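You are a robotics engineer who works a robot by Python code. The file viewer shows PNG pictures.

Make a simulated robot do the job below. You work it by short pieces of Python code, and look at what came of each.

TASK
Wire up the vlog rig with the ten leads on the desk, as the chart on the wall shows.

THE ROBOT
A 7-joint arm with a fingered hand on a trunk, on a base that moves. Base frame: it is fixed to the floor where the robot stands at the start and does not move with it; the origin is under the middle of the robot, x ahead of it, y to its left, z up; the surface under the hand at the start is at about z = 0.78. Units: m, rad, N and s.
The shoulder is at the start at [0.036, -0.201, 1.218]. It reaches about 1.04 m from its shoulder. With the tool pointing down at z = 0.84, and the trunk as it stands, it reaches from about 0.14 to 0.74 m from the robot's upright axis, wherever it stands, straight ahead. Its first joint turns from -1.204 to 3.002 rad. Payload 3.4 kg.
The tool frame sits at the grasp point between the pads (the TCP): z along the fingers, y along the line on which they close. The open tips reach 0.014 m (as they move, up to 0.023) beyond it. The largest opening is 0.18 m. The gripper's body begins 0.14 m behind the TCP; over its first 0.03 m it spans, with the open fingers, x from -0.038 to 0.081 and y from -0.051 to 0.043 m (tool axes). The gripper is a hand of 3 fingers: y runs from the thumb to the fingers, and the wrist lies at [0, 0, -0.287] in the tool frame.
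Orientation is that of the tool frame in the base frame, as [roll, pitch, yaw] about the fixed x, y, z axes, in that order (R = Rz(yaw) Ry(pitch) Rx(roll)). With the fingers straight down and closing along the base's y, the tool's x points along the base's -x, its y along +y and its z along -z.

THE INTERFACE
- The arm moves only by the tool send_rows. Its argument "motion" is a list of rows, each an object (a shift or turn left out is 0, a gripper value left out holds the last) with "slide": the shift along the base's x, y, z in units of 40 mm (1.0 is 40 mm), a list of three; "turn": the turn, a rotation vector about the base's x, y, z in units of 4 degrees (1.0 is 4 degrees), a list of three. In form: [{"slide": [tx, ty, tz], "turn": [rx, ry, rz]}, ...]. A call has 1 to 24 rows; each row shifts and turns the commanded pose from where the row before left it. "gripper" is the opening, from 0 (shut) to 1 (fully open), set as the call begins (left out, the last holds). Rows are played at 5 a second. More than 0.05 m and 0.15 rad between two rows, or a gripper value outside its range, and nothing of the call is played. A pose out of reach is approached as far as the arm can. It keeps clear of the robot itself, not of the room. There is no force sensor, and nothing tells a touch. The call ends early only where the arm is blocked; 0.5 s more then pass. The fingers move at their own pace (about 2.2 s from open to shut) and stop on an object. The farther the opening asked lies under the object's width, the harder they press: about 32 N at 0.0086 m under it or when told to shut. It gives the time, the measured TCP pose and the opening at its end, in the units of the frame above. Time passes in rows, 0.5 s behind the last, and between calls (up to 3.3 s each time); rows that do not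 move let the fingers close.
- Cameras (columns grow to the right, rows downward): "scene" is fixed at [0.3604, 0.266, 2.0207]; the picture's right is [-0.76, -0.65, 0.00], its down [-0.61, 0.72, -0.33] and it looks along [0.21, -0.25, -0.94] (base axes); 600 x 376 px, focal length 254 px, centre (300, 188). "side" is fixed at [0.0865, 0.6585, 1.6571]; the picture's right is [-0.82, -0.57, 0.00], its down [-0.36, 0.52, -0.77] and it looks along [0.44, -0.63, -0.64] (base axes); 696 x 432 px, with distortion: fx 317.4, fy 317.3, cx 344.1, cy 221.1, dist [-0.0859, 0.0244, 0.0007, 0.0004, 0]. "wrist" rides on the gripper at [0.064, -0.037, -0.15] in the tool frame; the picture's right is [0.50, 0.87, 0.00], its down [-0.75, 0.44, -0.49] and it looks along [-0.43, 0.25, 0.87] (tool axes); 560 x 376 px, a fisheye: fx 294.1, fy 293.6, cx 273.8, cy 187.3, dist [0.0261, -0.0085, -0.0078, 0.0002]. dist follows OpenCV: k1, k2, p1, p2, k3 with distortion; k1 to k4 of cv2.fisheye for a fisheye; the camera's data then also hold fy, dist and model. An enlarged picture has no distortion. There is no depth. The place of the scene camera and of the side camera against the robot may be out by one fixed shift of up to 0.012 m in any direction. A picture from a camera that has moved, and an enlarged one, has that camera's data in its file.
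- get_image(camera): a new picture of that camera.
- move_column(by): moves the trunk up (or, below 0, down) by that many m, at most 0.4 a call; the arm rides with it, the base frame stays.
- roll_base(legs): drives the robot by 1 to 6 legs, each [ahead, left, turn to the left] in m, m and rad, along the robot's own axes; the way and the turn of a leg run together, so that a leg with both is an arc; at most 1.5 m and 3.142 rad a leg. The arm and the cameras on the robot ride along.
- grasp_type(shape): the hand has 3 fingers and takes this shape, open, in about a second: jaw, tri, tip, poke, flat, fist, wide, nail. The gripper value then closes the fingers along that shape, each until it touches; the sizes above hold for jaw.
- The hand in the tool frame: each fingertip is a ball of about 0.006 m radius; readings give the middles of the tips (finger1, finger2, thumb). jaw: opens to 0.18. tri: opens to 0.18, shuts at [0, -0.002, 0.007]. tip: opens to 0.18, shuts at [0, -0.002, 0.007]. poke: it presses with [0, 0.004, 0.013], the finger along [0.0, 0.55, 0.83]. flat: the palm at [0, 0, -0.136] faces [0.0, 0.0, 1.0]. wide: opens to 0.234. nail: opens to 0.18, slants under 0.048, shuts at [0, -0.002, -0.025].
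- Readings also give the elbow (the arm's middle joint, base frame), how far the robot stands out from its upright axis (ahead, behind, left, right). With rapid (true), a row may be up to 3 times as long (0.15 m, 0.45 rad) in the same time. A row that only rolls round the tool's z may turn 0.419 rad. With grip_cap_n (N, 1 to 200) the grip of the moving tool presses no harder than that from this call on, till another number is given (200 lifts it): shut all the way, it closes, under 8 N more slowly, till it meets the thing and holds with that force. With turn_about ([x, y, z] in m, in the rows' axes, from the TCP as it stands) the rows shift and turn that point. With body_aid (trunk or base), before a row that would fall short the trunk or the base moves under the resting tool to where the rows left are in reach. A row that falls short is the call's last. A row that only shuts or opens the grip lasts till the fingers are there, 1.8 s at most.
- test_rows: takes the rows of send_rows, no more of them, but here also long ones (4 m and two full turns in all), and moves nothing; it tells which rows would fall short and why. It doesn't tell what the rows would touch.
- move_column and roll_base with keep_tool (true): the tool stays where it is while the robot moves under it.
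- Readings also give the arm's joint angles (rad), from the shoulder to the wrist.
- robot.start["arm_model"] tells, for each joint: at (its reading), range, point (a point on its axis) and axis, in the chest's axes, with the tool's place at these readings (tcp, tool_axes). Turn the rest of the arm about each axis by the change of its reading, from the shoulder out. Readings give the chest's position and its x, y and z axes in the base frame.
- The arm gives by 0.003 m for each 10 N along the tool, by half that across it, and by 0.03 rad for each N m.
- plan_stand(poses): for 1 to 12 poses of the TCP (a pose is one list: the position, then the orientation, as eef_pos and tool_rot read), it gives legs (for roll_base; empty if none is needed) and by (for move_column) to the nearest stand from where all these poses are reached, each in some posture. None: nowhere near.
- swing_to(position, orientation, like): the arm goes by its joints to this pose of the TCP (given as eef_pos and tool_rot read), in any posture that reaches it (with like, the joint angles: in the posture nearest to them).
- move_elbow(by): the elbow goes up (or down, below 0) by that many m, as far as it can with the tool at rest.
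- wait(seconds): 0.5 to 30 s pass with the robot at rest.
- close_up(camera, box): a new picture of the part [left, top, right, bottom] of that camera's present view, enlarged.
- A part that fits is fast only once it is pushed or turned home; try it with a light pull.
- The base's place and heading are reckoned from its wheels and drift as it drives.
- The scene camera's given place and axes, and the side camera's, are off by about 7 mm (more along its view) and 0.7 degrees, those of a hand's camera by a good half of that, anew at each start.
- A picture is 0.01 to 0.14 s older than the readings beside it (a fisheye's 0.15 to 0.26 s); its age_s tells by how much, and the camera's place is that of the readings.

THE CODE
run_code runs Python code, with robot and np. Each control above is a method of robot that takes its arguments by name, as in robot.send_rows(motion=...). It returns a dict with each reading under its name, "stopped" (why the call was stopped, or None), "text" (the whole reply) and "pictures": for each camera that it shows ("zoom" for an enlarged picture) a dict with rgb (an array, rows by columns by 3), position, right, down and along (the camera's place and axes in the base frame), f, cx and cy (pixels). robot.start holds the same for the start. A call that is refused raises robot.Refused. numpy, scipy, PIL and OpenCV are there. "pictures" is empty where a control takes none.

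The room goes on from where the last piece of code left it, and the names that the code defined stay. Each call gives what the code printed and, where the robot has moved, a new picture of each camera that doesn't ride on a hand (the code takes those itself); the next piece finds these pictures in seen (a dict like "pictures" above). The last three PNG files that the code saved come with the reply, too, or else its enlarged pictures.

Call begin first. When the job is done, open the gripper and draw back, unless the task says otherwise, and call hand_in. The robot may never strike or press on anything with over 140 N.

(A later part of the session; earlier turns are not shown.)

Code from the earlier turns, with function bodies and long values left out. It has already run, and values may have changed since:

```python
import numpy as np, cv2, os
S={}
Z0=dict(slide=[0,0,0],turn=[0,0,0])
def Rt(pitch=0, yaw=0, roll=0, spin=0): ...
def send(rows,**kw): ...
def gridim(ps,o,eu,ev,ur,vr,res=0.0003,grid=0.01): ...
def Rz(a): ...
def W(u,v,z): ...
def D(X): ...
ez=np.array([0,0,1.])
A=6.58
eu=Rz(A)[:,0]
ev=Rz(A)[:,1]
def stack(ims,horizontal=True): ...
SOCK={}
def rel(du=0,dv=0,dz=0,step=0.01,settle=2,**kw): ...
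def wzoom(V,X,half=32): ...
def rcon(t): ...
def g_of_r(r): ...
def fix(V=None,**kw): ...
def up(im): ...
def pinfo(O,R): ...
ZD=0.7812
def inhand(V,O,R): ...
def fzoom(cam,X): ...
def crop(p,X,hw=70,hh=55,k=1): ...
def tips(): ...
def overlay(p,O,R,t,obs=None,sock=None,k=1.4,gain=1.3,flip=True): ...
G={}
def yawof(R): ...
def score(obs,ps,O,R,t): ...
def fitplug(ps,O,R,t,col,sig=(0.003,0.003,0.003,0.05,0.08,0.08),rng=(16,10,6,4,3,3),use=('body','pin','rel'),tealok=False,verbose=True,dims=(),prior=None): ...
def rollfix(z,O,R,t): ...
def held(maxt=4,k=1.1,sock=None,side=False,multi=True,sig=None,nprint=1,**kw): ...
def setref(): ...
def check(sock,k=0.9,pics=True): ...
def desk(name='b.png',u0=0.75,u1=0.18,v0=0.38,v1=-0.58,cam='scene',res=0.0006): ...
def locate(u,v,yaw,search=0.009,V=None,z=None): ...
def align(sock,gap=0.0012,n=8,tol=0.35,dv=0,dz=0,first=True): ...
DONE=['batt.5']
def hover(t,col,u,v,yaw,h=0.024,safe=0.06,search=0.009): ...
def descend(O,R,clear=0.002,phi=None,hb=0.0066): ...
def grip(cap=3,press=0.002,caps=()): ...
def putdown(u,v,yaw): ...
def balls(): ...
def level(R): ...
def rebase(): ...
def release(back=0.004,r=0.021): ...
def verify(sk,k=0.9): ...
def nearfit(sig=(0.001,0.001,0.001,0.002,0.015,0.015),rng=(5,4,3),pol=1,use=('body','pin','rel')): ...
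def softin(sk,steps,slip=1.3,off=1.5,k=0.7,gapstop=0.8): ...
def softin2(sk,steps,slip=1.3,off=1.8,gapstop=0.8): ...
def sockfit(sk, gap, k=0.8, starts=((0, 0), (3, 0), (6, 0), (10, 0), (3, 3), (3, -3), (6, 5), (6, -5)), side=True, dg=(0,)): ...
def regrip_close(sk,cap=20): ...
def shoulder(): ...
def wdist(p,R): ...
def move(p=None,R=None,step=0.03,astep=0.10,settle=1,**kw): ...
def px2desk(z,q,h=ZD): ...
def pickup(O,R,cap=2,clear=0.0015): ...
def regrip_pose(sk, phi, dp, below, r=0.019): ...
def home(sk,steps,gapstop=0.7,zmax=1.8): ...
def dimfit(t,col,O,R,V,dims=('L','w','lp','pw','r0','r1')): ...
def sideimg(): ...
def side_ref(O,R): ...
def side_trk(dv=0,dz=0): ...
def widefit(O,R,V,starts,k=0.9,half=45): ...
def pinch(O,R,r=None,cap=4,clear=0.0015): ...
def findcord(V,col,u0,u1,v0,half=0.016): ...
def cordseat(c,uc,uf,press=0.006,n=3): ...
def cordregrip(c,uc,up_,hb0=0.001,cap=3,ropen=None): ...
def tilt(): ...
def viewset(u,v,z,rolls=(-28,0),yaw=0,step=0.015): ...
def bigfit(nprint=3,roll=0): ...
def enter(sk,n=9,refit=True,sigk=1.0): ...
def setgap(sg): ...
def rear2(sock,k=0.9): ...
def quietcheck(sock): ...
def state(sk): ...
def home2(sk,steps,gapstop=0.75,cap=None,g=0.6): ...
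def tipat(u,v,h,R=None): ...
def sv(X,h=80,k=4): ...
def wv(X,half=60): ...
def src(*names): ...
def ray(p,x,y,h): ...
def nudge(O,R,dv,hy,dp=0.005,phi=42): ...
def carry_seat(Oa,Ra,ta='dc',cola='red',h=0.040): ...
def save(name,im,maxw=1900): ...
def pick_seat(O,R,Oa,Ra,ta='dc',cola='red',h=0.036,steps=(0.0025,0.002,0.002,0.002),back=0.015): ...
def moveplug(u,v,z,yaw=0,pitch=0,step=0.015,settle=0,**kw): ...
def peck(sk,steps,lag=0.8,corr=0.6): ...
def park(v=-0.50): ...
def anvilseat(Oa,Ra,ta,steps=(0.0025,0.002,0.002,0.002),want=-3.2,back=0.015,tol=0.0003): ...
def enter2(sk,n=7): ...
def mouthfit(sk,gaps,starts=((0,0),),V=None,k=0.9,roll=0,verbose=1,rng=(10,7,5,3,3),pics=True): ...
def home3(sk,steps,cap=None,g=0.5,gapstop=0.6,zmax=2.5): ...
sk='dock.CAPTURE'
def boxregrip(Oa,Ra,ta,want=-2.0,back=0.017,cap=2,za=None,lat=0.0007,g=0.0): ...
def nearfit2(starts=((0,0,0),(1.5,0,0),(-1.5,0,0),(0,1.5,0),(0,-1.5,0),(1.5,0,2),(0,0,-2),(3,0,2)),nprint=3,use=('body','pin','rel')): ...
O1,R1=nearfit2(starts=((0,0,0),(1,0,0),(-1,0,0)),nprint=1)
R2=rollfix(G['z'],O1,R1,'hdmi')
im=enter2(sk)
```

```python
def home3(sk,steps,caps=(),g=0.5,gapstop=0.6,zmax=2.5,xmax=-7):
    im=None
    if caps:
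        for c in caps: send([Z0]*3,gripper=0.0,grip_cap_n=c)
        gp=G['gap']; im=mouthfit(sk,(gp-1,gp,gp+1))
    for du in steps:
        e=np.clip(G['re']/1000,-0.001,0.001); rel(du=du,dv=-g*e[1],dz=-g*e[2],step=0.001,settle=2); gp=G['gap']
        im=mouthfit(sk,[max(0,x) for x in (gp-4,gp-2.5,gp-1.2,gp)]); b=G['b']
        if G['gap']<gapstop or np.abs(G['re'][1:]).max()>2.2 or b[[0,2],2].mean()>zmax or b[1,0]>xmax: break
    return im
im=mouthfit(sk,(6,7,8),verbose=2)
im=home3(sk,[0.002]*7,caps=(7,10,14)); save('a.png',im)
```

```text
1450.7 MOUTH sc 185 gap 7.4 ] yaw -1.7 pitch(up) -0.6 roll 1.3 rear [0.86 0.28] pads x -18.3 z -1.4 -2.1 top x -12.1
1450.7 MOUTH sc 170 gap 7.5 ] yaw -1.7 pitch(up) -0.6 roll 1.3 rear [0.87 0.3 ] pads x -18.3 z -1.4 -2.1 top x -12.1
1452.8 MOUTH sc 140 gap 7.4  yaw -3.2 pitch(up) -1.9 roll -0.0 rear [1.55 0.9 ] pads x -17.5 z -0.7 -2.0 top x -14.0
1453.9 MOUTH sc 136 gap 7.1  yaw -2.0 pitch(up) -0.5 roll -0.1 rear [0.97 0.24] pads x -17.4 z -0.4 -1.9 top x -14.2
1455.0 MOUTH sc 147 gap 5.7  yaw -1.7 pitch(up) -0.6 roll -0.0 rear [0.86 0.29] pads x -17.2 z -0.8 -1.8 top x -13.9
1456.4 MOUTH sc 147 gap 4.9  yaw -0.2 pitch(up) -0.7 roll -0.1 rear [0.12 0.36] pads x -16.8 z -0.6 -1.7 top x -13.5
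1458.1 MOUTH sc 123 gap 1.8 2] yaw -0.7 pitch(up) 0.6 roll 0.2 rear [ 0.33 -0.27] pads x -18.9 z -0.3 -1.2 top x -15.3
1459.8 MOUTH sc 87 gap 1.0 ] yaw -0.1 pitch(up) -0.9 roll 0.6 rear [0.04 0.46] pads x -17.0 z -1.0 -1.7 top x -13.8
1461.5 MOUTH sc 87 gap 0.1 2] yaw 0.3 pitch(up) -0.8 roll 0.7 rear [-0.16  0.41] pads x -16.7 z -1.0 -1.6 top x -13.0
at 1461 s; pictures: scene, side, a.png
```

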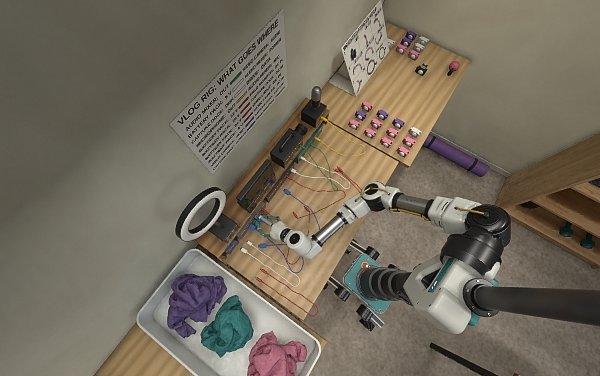

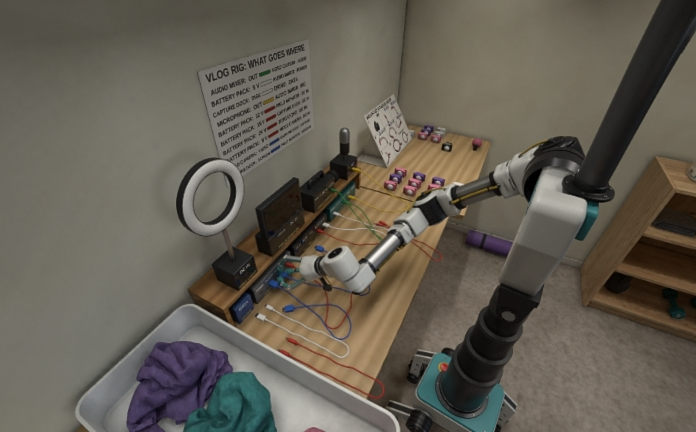

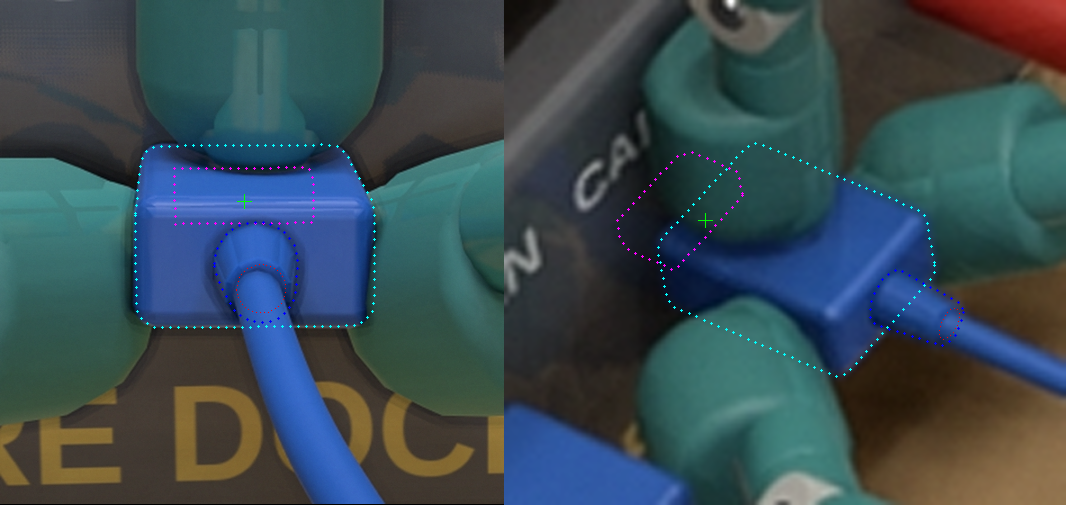

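```python
release(back=0.004,r=0.0225); im=verify(sk); save('a.png',im)
if abs(G['gap'])<0.6:
    DONE.append(sk); park(); desk('b.png',v1=-0.40,res=0.0005)
```

```text
VERIFY sc 283 O [703.5 107.5 816.4] yaw -0.1 pitch(up) -0.0 roll 1.5 gap 0.6 [(273, np.float64(0.8)), (272, np.float64(1.8))]
at 1468 s; pictures: scene, side, a.png
```

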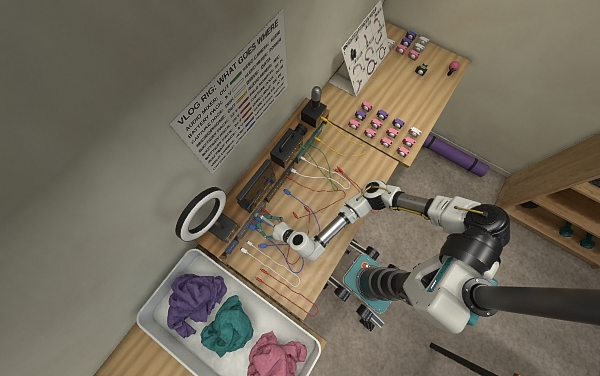

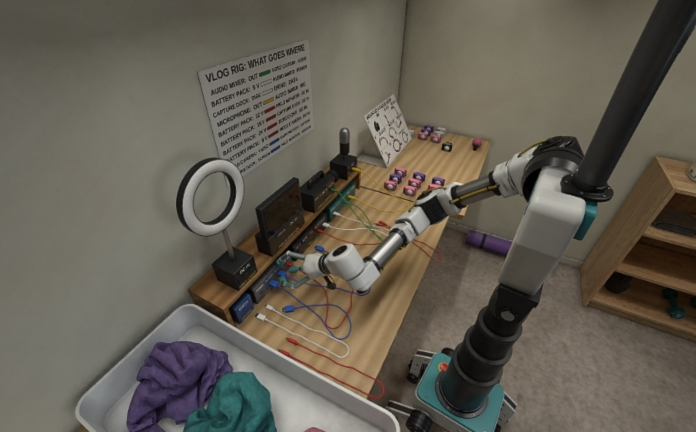

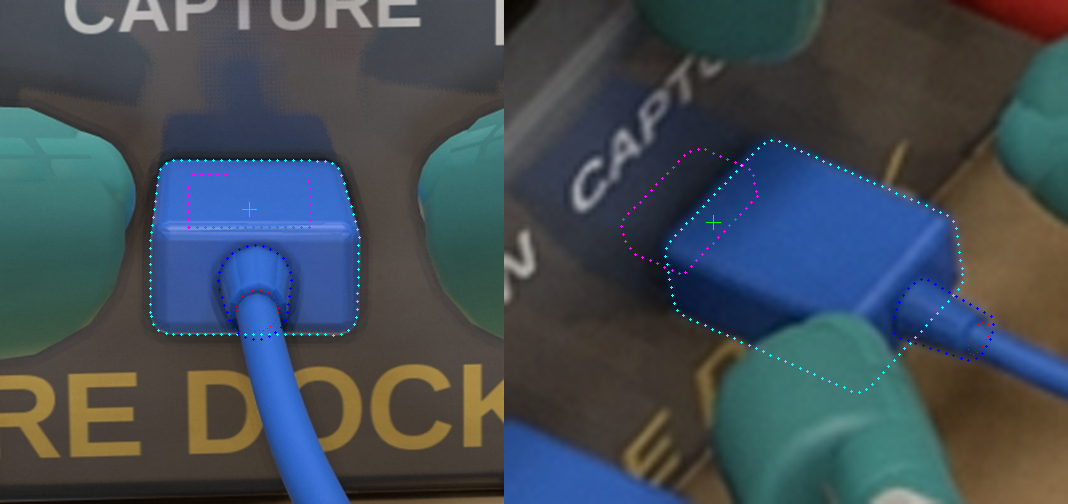

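```python
def sidegap(sk,t,col,n=2):
    M=W(*SOCK[sk]); R=Rz(A); res=[]
    ps=[crop(fzoom('side',M),M-R[:,0]*0.012,56,50) for i in range(n)]; p=ps[0]; p['rgb']=np.mean([q['rgb'] for q in ps],0).astype(np.uint8)
    for g in (0,0.7,1.5,3):
        try:
            O1,R1,obs=fitplug([p],M-eu*g/1000,R,t,col,sig=(0.002,0.0001,0.0001,0.015,0.005,0.005),rng=(6,4,3,3),use=('body',),verbose=False,tealok=sk.startswith('mixer') and col!='green'); res.append((score(obs,[p],O1,R1,t),O1,R1))
        except Exception: pass
    if not res: print(sk,'no fit'); return cv2.resize(p['rgb'],None,fx=4,fy=4)
    res.sort(key=lambda a:-a[0]); print(sk,[(int(s),round(float((SOCK[sk][0]-D(o)[0])*1000),2)) for s,o,r in res])
    return overlay(p,res[0][1],res[0][2],t,k=4.2,flip=False)
park(); save('a.png',stack([sidegap('dock.SCREEN','hdmi','blue'),sidegap('dock.CAPTURE','hdmi','blue'),sidegap('dock.DC','dc','red')])); desk('b.png',v1=-0.40,res=0.0005)
```

```text
dock.SCREEN [(278, 0.1), (271, 0.09), (267, 0.08), (262, 0.13)]
dock.CAPTURE [(280, -0.05), (265, -0.06), (265, -0.06), (264, -0.08)]
dock.DC [(200, -0.33), (200, -0.34), (199, -0.38), (199, -0.37)]
at 1477 s; pictures: scene, side, a.png, b.png
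```

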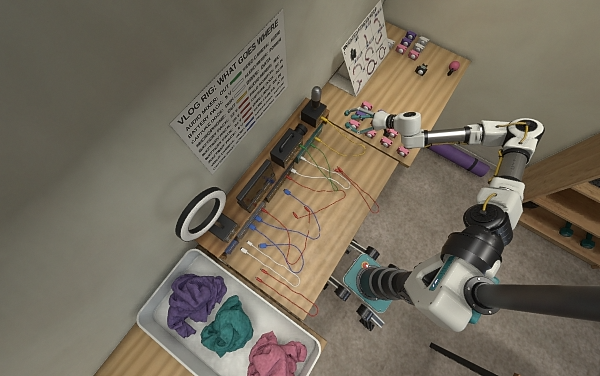

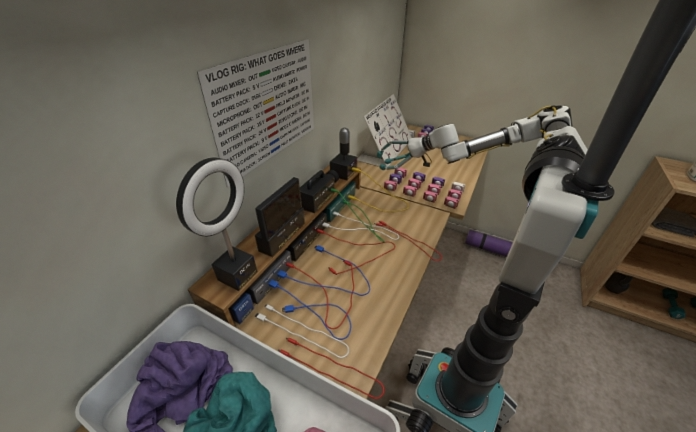

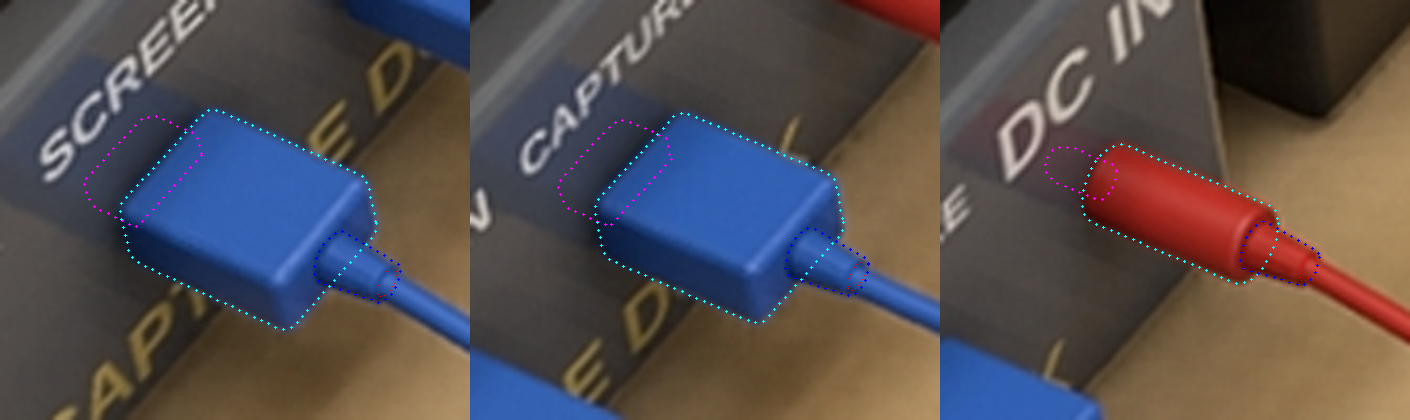

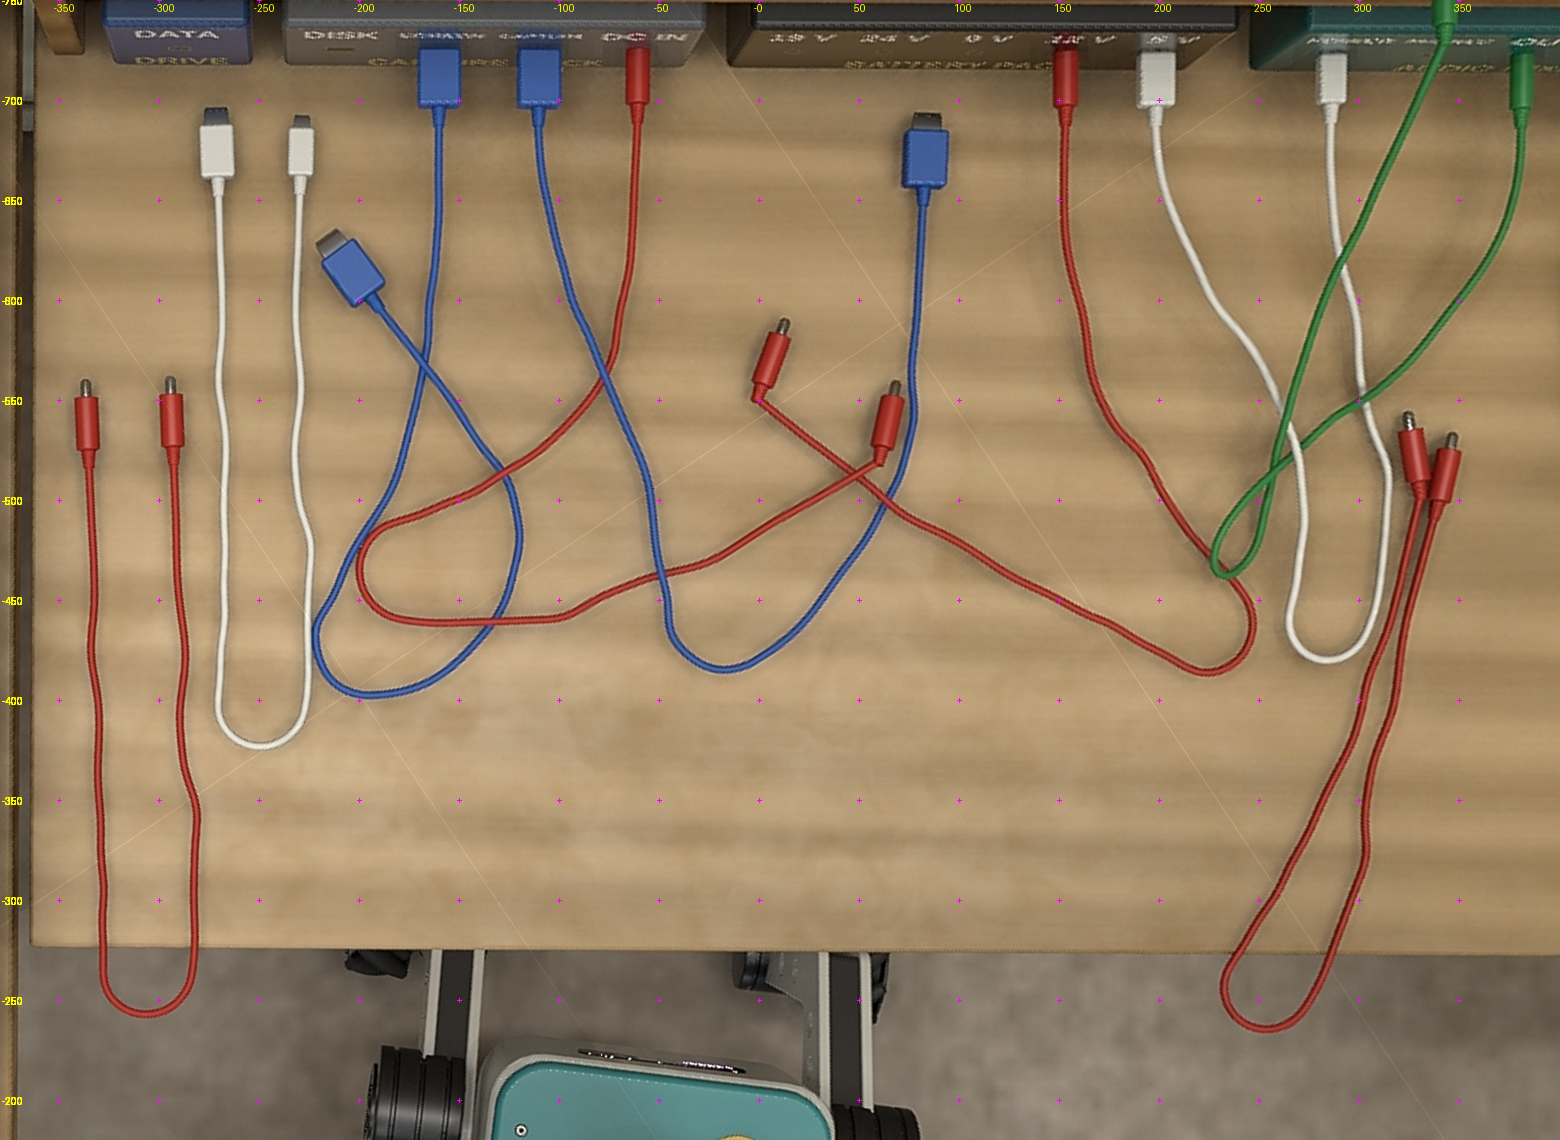

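```python
DONE.append(sk); sk='cam.VIDEO'; PHI=55
move(W(0.60,-0.10,0.99),Rt(55,A,0,30),settle=0); move(W(0.63,-0.087,0.86),Rt(55,A,0,30)); fix(maxt=4)
O,R,ib=hover('hdmi','blue',0.672,-0.087,0,h=0.03,safe=0.05,search=0.005)
im2=descend(O+R[:,1]*0.0006,level(R),clear=0.0012,hb=0.0062); im3=grip(cap=2,press=0.0); balls()
rel(dz=0.003,step=0.001,settle=0); rel(dz=0.016,step=0.005,settle=3); c=held(side=True,k=0.8); balls()
save('a.png',stack([ib,im3,c]))
```

```text
coarse [671.9 -87.3  -1.7] -0.93
 fit 0body:192/197 0rel:41/43 sd [0.23 0.04 0.08 0.2  0.14 0.11]
O [672.4 -87.5 786.7] yaw -2.2 pitch(up) -0.2 roll 0.0
 servo [ 0.54  0.45 -0.19] [ 0.18 -0.23  0.22] 72
 servo [-0.06 -0.36 -0.35] [ 0.17 -0.22  0.17] 84
 down (array([-0.75, -0.36,  0.34]), array([-0.15,  0.16, -0.37])) [20.3 19.6 19.6]
 fit 0body:212/217 0rel:11/31 sd [0.23 0.05 0.04 0.16 0.11 0.13]
O [672.4 -87.5 786.7] yaw -2.1 pitch(up) -0.7 roll 0.0
 fit 0body:78/82 0rel:12/27 sd [0.5  0.06 0.08 0.19 0.2  0.18]
gripped O [672.8 -86.7 786.7] yaw -2.8 pitch(up) -0.9 roll -0.3 [-0.79  0.13 -1.05] [17.4  3.2 16.1]
balls in plug frame [[-20.1, 15.4, 1.3], [-15.9, -0.9, 11.2], [-21.1, -14.2, 0.8]]
1493.2 sc 261 O [672.6 -86.7 805.8] yaw -3.3 pitch(up) -1.2 roll -0.2 [18.3  3.2 16.1] n 70
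balls in plug frame [[-21.3, 16.0, 0.9], [-16.6, -0.7, 11.6], [-21.7, -14.1, 1.2]]
at 1493 s; pictures: scene, side, a.png
```

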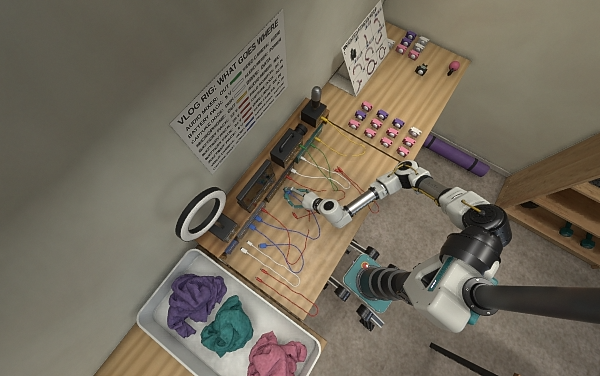

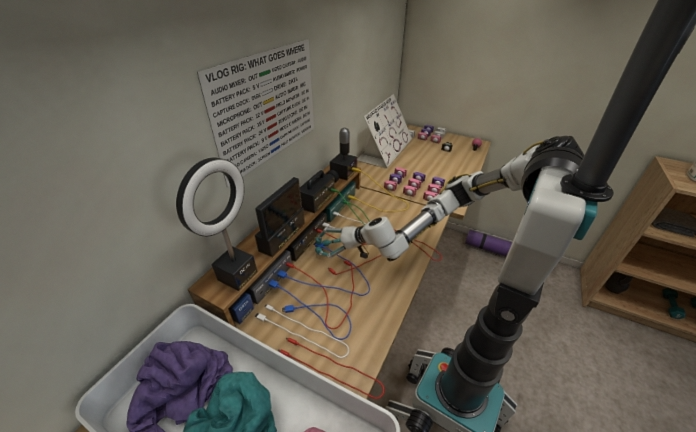

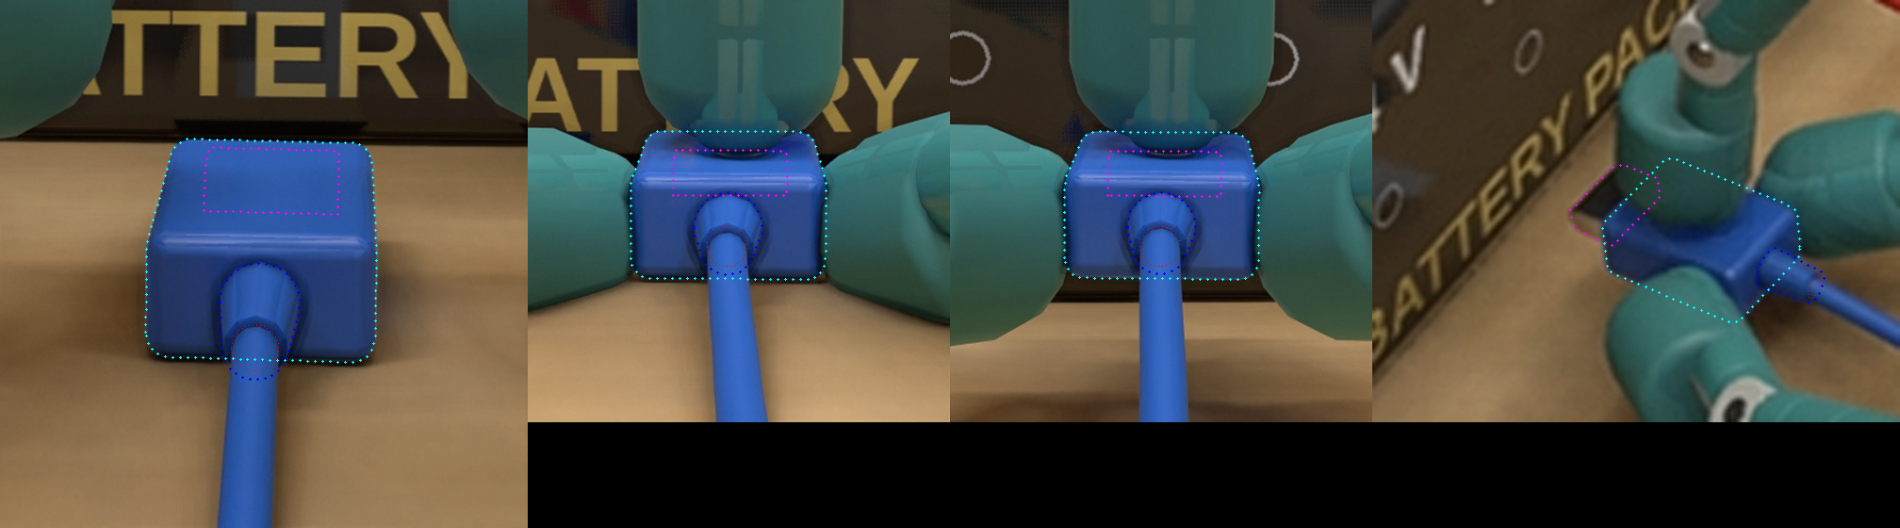

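```python
moveplug(0.660,-0.112,0.812,8,step=0.008); moveplug(0.585,-0.116,0.808,5,step=0.008,settle=3); c=held(side=True,k=0.8)
O,R,im=putdown(0.585,-0.116,0); B2R=(O.copy(),R.copy())
rel(dz=0.03,step=0.015); V=fix(maxt=4); z=wzoom(V,W(0.54,-0.08,ZD),150)
save('a.png',stack([c,im,up(z['rgb'])]))
```

```text
1497.4 sc 311 O [ 586.  -115.   807.3] yaw 5.6 pitch(up) -0.4 roll 0.1 [17.3  3.6 16.1] n 72
 coarse [ 586.5 -121.4   -5.3] -0.91
 fit 0body:170/197 0rel:39/42 sd [0.35 0.06 0.09 0.18 0.12 0.16]
O [ 588.4 -121.5  786.4] yaw -5.8 pitch(up) -0.2 roll 0.2
at 1504 s; pictures: scene, side, a.png
```

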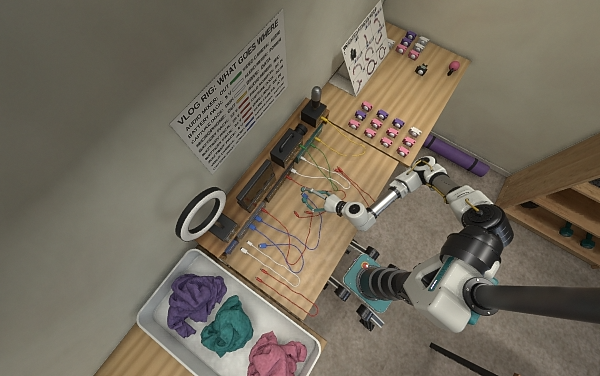

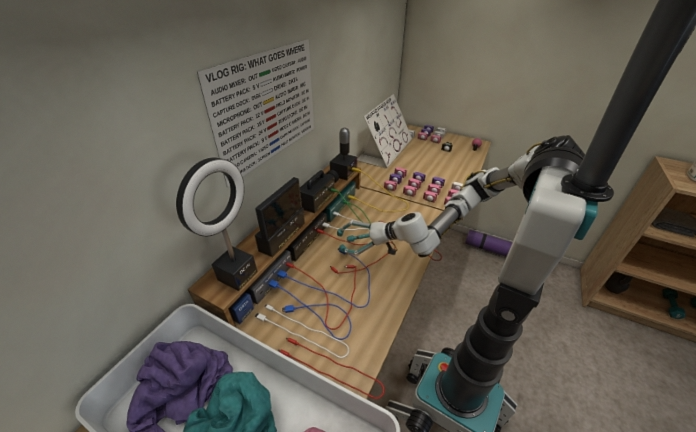

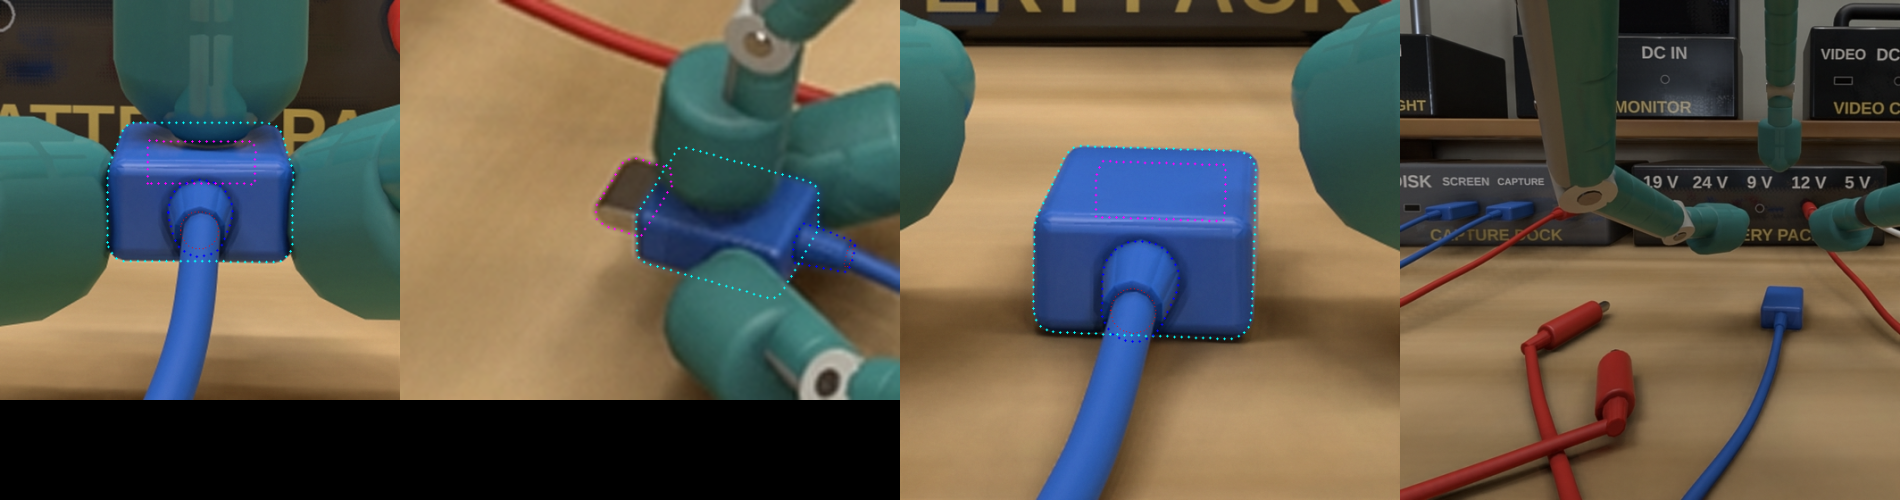

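```python
sk='batt.19'; PHI=55
Oa,Ra,ia=hover('dc','red',0.572,-0.016,-20,h=0.035,safe=0.05)
O,R,im=hover('dc','red',0.536,-0.068,-10,safe=0.04)
V=fix(maxt=3); z=wzoom(V,O-R[:,0]*0.025,90)
save('a.png',stack([ia,im,up(z['rgb'])]))
```

```text
coarse [567.5 -22.7 -20. ] -0.88
 fit 0body:120/122 0rel:41/43 sd [0.45 0.19 0.17 0.01 0.19 0.11]
O [568.4 -23.1 786.8] yaw -19.9 pitch(up) 0.4 roll -0.0
 coarse [538.1 -56.8  -6.3] -0.43
 fit 0body:24/32 sd [1.55 0.42 0.39 0.01 1.08 0.93]
O [543.5 -58.4 787.2] yaw -10.1 pitch(up) -0.6 roll -0.0
at 1514 s; pictures: scene, side, a.png
```

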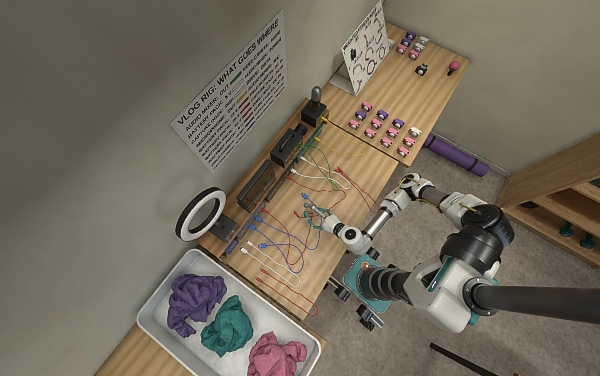

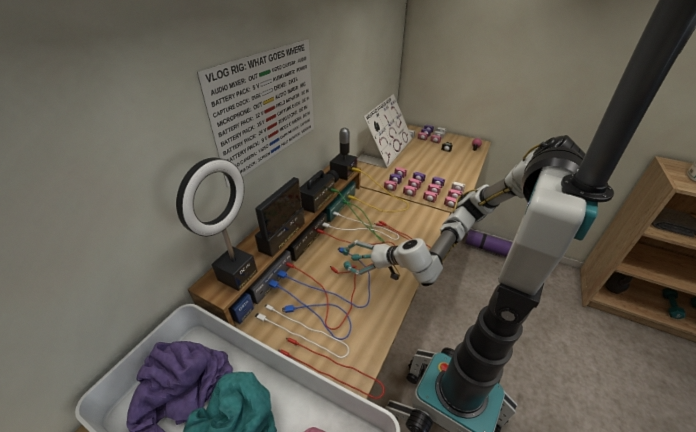

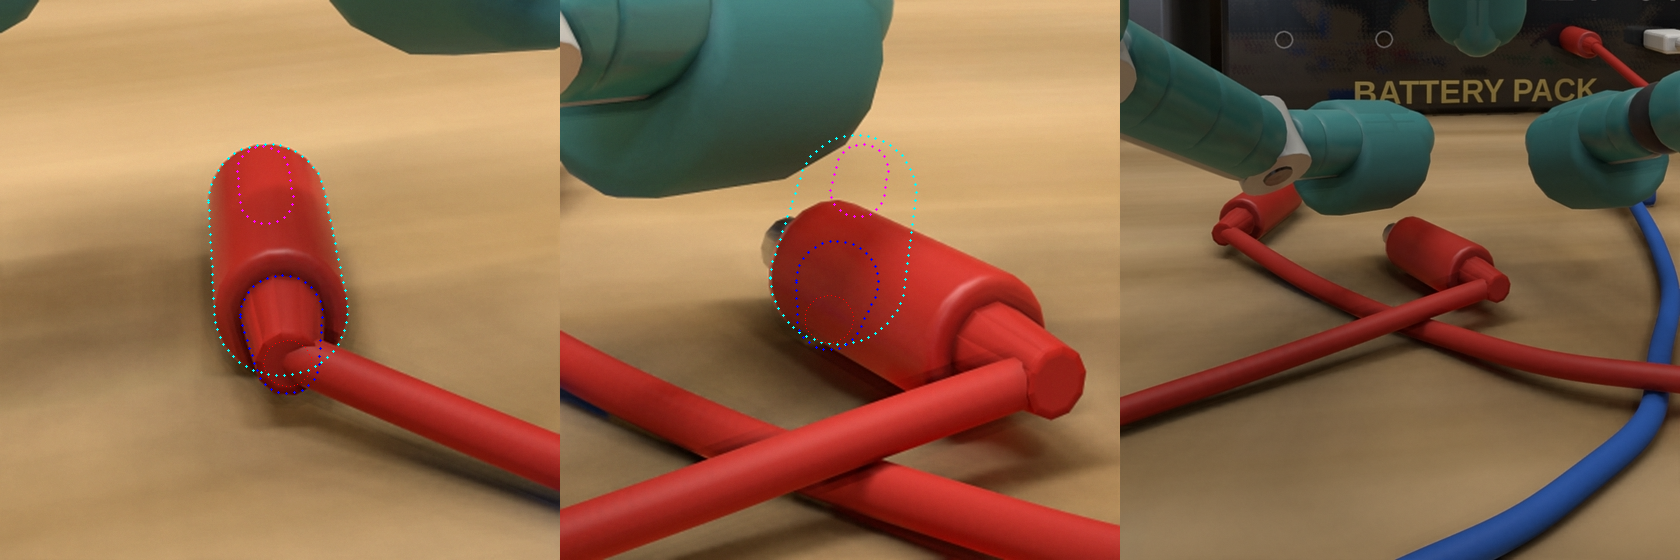

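```python
O,R,im=locate(0.528,-0.055,20,search=0.008)
o=D(O); O,R,im=hover('dc','red',o[0],o[1],yawof(R),safe=0.03,search=0.004)
V=fix(maxt=3); z=wzoom(V,O-R[:,0]*0.02,80)
g=gridim([z],W(0,0,ZD+0.005),-ev,-eu,(0.01,0.11),(-0.57,-0.47),res=0.0002,grid=0.01)
save('a.png',stack([im,up(z['rgb']),g]))
```

```text
coarse [523.8 -53.1  26.5] -0.8
 fit 0body:130/137 0pin:5/14 0rel:7/13 sd [0.63 0.05 0.21 0.01 0.19 0.34]
O [522.8 -53.1 787.3] yaw 23.9 pitch(up) -2.6 roll -0.1
 coarse [522.7 -54.1  24. ] -0.83
 fit 0body:95/95 0rel:31/38 sd [0.54 0.24 0.17 0.01 0.19 0.13]
O [523.7 -53.5 787. ] yaw 24.6 pitch(up) -1.9 roll 0.0
at 1516 s; pictures: scene, side, a.png
```

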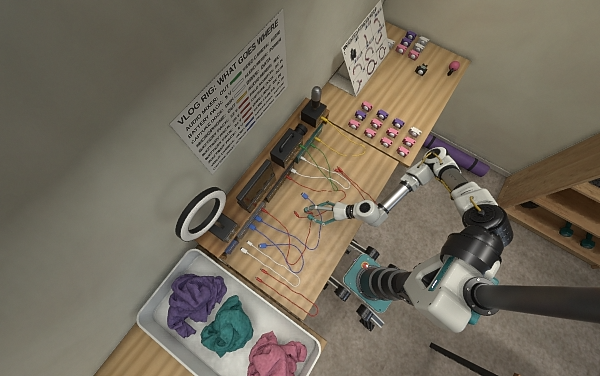

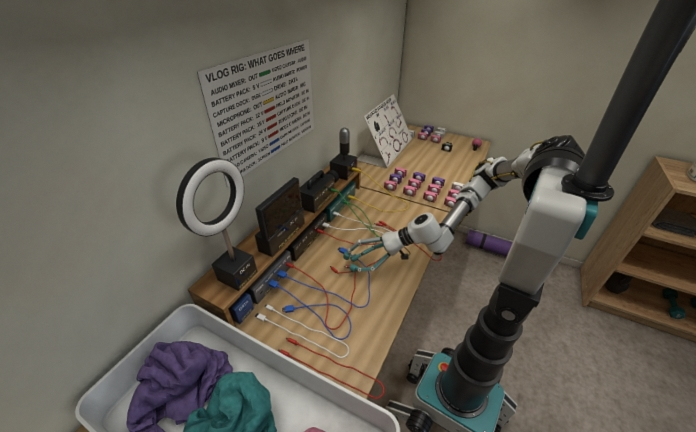

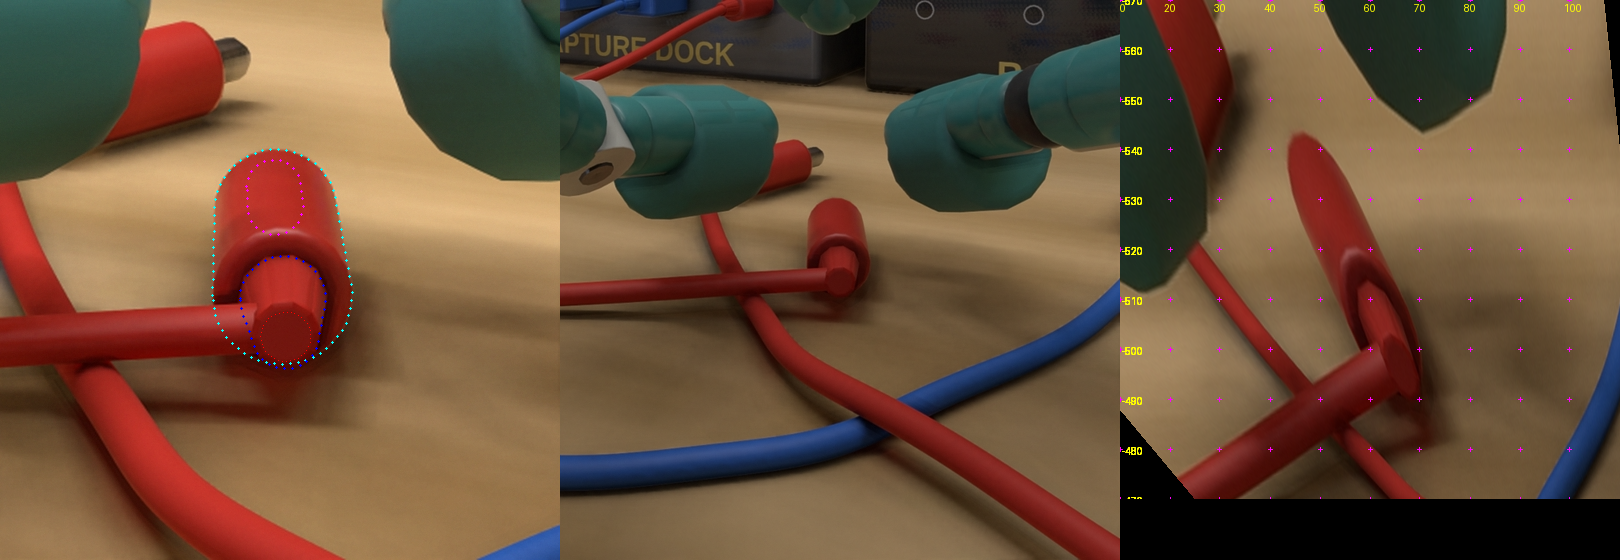

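```python
a=nudge(O,R,-0.018,10)
O,R,im=hover('dc','red',0.526,-0.067,-5,safe=0.03)
save('a.png',stack([a,im]))
```

```text
servo [0.79 0.39 1.1 ] [0.27 0.02 0.15] 91
 servo [ 0.07 -0.11 -0.19] [0.29 0.   0.18] 91
 servo [-1.08  0.81  0.7 ] [-0.32  0.12  0.17] 88
1522.0 sides [15.9 16.7] top 17.1 z [7.4 7.7 6.9] 0.022
1523.9 sides [18.1 16.7] top 17.1 z [6.5 7.7 6.9] 0.0206
 coarse [527.8 -71.9  -6.8] -0.84
 fit 0body:93/99 0rel:39/42 sd [0.57 0.07 0.17 0.01 0.17 0.11]
O [526.9 -72.  786.8] yaw -7.0 pitch(up) -2.2 roll -0.0
at 1530 s; pictures: scene, side, a.png
```

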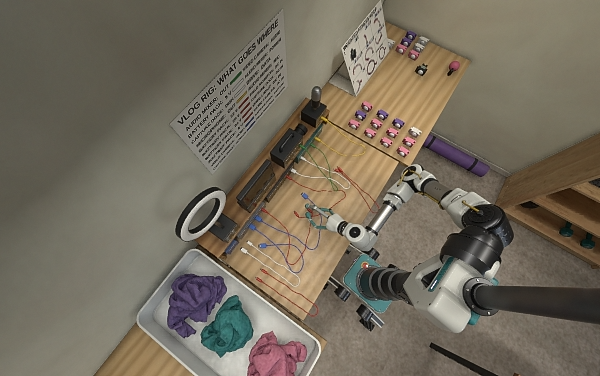

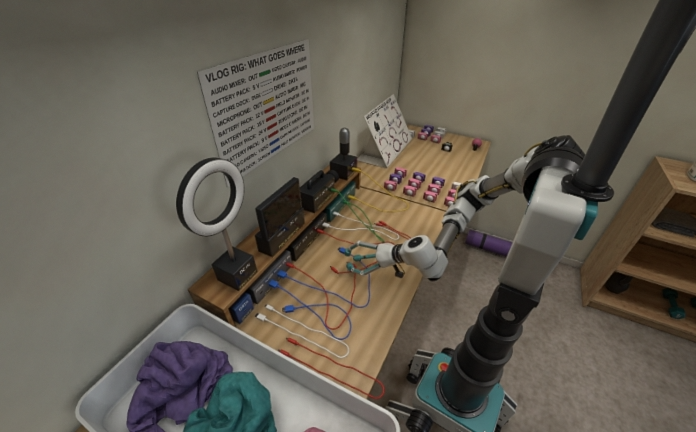

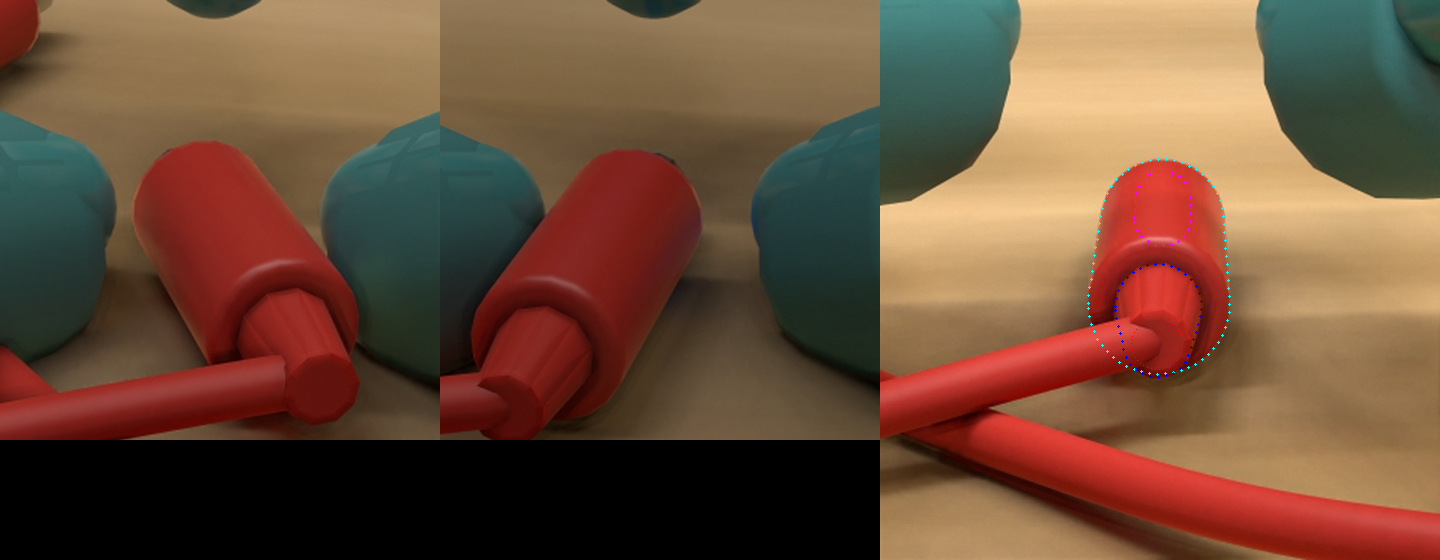

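```python
pick_seat(O,R,Oa,Ra)
```

```text
servo [-0.01  0.79 -0.58] [ 0.3  -0.22  0.18] 87
 servo [-0.54  0.24  0.37] [-0.33 -0.08  0.09] 85
 down (array([0.28, 0.46, 0.13]), array([0.15, 0.18, 0.07])) [15.  15.6 15.1]
 fit 0body:112/112 0rel:44/47 sd [0.48 0.07 0.08 0.01 0.13 0.1 ]
O [526.9 -71.8 787. ] yaw -7.9 pitch(up) -3.0 roll -0.0
 fit 0body:84/86 0rel:42/45 sd [0.52 0.08 0.09 0.01 0.14 0.11]
balls in plug frame [[-18.8, 12.2, 1.2], [-10.3, 0.4, 15.5], [-18.5, -10.1, 0.1]]
[12.5 11.9 12.1] [ 0.    0.58 -1.05]
1539.4 sc 39 O [526.  -74.9 806.2] yaw -11.5 pitch(up) 5.9 roll 0.3 [10.4 11.9 11.3] n 83
balls in plug frame [[-19.7, 10.4, 0.0], [-7.7, 1.8, 12.5], [-17.5, -8.5, -1.4]]
ok False
at 1539 s; pictures: scene, side, a.png
```

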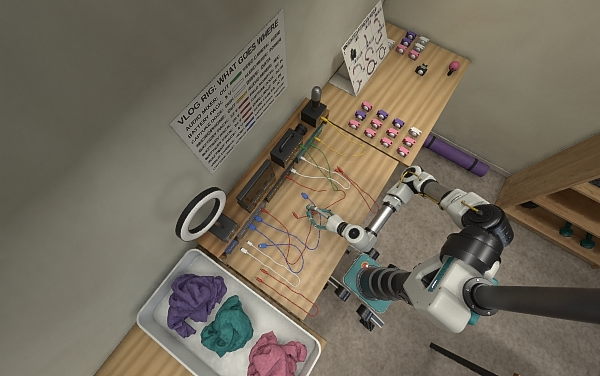

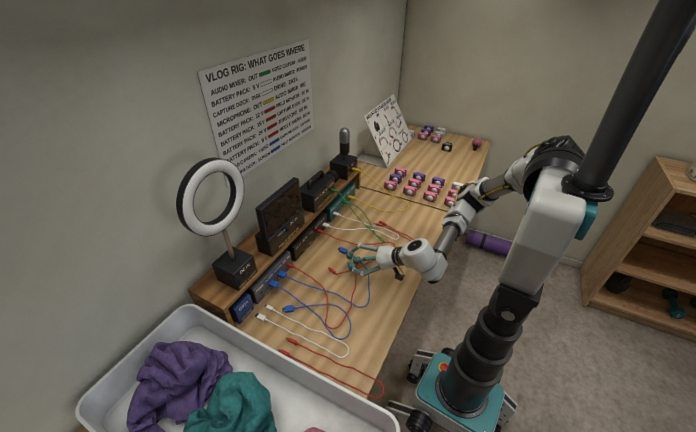

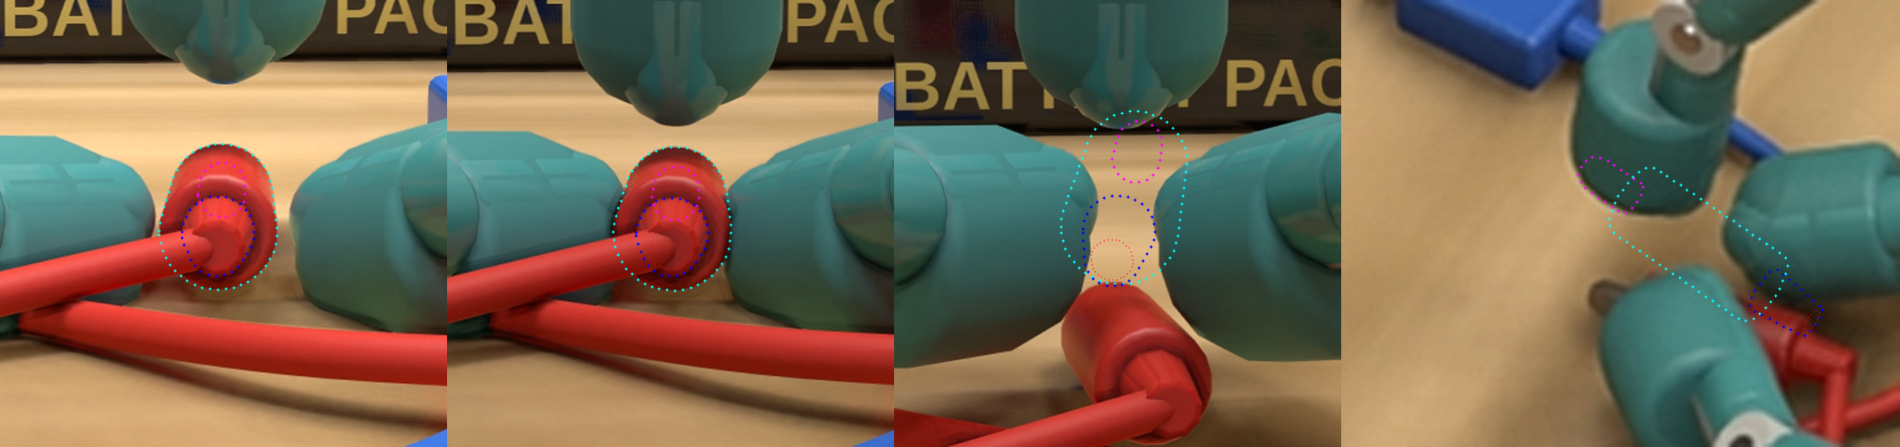

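```python
send([Z0],gripper=g_of_r(rcon('dc')+0.0045)); rel(dz=0.01)
O,R,im=locate(0.526,-0.070,3,search=0.005)
o=D(O); O,R,im=hover('dc','red',o[0],o[1],yawof(R),safe=0.03,search=0.003); save('c.png',im)
def pick_seat(O,R,Oa,Ra,ta='dc',cola='red',h=0.036,steps=(0.0025,0.002,0.002,0.002),back=0.015,under=0.0035,cap=2):
    t=G['t']; a=pinch(O,level(R),cap=cap,r=rcon(t)-under); save('a.png',a)
    ft=(np.array(S['fingertips'])-G['H'][0])@G['H'][1]*1000
    ok=tips()[[0,2]].mean()>(rcon(t)-0.0022)*1000 and G['O'][2]>ZD+0.012 and ft[[0,2],2].mean()<4.0
    print('ok',ok)
    if not ok: return False
    Oa2,Ra2,b=carry_seat(Oa,Ra,ta,cola,h=h); G['anv']=(Oa2,Ra2)
    ft=(np.array(S['fingertips'])-G['H'][0])@G['H'][1]*1000
    if tips()[[0,2]].mean()<(rcon(t)-0.0022)*1000 or abs(ft[[0,2],1].mean())>2.5: save('b.png',b); print('suspicious'); return False
    c=anvilseat(Oa2,Ra2,ta,steps=steps,back=back); save('b.png',stack([b[:,:392],c]))
    rel(dz=0.005,step=0.002,settle=0); rel(dz=0.02,step=0.006,settle=3); d=held(side=True); balls(); save('c.png',d); return True
pick_seat(O,R,Oa,Ra)
```

```text
coarse [527.7 -72.4   2.8] -0.75
 fit 0body:91/100 0rel:31/36 sd [0.73 0.1  0.2  0.01 0.17 0.15]
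O [522.8 -71.9 786.9] yaw 2.4 pitch(up) -3.7 roll -0.0
 coarse [527.2 -71.6   2.8] -0.77
 fit 0body:83/85 0rel:36/40 sd [0.58 0.05 0.18 0.01 0.17 0.13]
O [522.9 -71.8 786.9] yaw 2.3 pitch(up) -3.6 roll -0.0
 servo [0.37 0.19 0.57] [ 0.05 -0.1   0.41] 91
 servo [ 0.39 -0.52 -1.35] [-0.17  0.35 -0.01] 90
 servo [-0.22  1.03  1.97] [-0.24 -0.26 -0.04] 86
 servo [-0.69 -0.11 -0.13] [ 0.34  0.08 -0.01] 88
 down (array([-0.68,  0.7 ,  0.87]), array([ 0.21, -0.2 ,  0.07])) [14.  16.9 16.1]
 fit 0body:106/107 0rel:43/44 sd [0.54 0.04 0.09 0.01 0.14 0.1 ]
O [522.3 -72.  787.1] yaw 2.5 pitch(up) -2.4 roll 0.0
 fit 0body:46/54 0rel:44/45 sd [0.64 0.06 0.1  0.01 0.15 0.15]
balls in plug frame [[-17.0, 11.2, 3.3], [-11.2, -0.8, 12.9], [-18.4, -9.7, 0.9]]
[11.8  8.8 10.7] [-0.09 -0.   -1.35]
1553.6 sc 248 O [524.9 -72.1 798.2] yaw 3.3 pitch(up) -4.0 roll 0.1 [12.2  8.8 11.9] n 86
balls in plug frame [[-18.0, 11.7, 3.2], [-12.4, -0.5, 14.1], [-19.1, -10.2, 0.8]]
ok True
1556.6 sc 109 O [569.1 -26.2 815.1] yaw -18.8 pitch(up) -5.8 roll -0.1 [12.2  8.8 11.9] n 78
balls in plug frame [[-20.1, 11.7, 4.0], [-15.6, -0.5, 15.4], [-21.1, -10.2, 1.5]]
 coarse [569.9 -14.2 -18.5] -0.86
 fit 0body:87/89 0rel:39/41 sd [0.63 0.2  0.17 0.01 0.18 0.12]
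O [571.2 -14.5 786.9] yaw -18.8 pitch(up) 0.5 roll 0.0
  off anvil -0.72  h 1.18
  off anvil -0.80  h 0.88
  off anvil 0.53  h 0.84
  off anvil 1.20  h 0.93
1561.2 sides [12.2 11.9] top 8.8 z [6.7 6.1 7.3] 0.0126
  hand sank 1.24 off anvil 0.53 pads at 2.0
1562.8 sides [12.2 11.9] top 8.8 z [6.7 6.1 7.3] 0.0121
  hand sank 3.08 off anvil 0.67 pads at 0.0
1563.9 sides [10.8 11. ] top 8.8 z [7.6 6.1 7.7] 0.0121
  hand sank 5.11 off anvil 1.17 pads at -2.0
1564.8 sides [10.8 11. ] top 9.6 z [7.6 6.4 7.7] 0.0118
  hand sank 6.94 off anvil 1.00 pads at -3.6
1565.7 sides [11.5 11. ] top 11.5 z [6.3 5.9 7.7] 0.0119
1568.3 sc 198 O [573.1 -16.6 818.8] yaw -20.5 pitch(up) -5.8 roll 0.2 [11.5 10.  11.7] n 83
balls in plug frame [[-19.1, 11.8, -1.8], [-14.9, 0.6, 11.0], [-18.9, -9.5, -3.9]]
at 1568 s; pictures: scene, side, a.png, b.png, c.png
```

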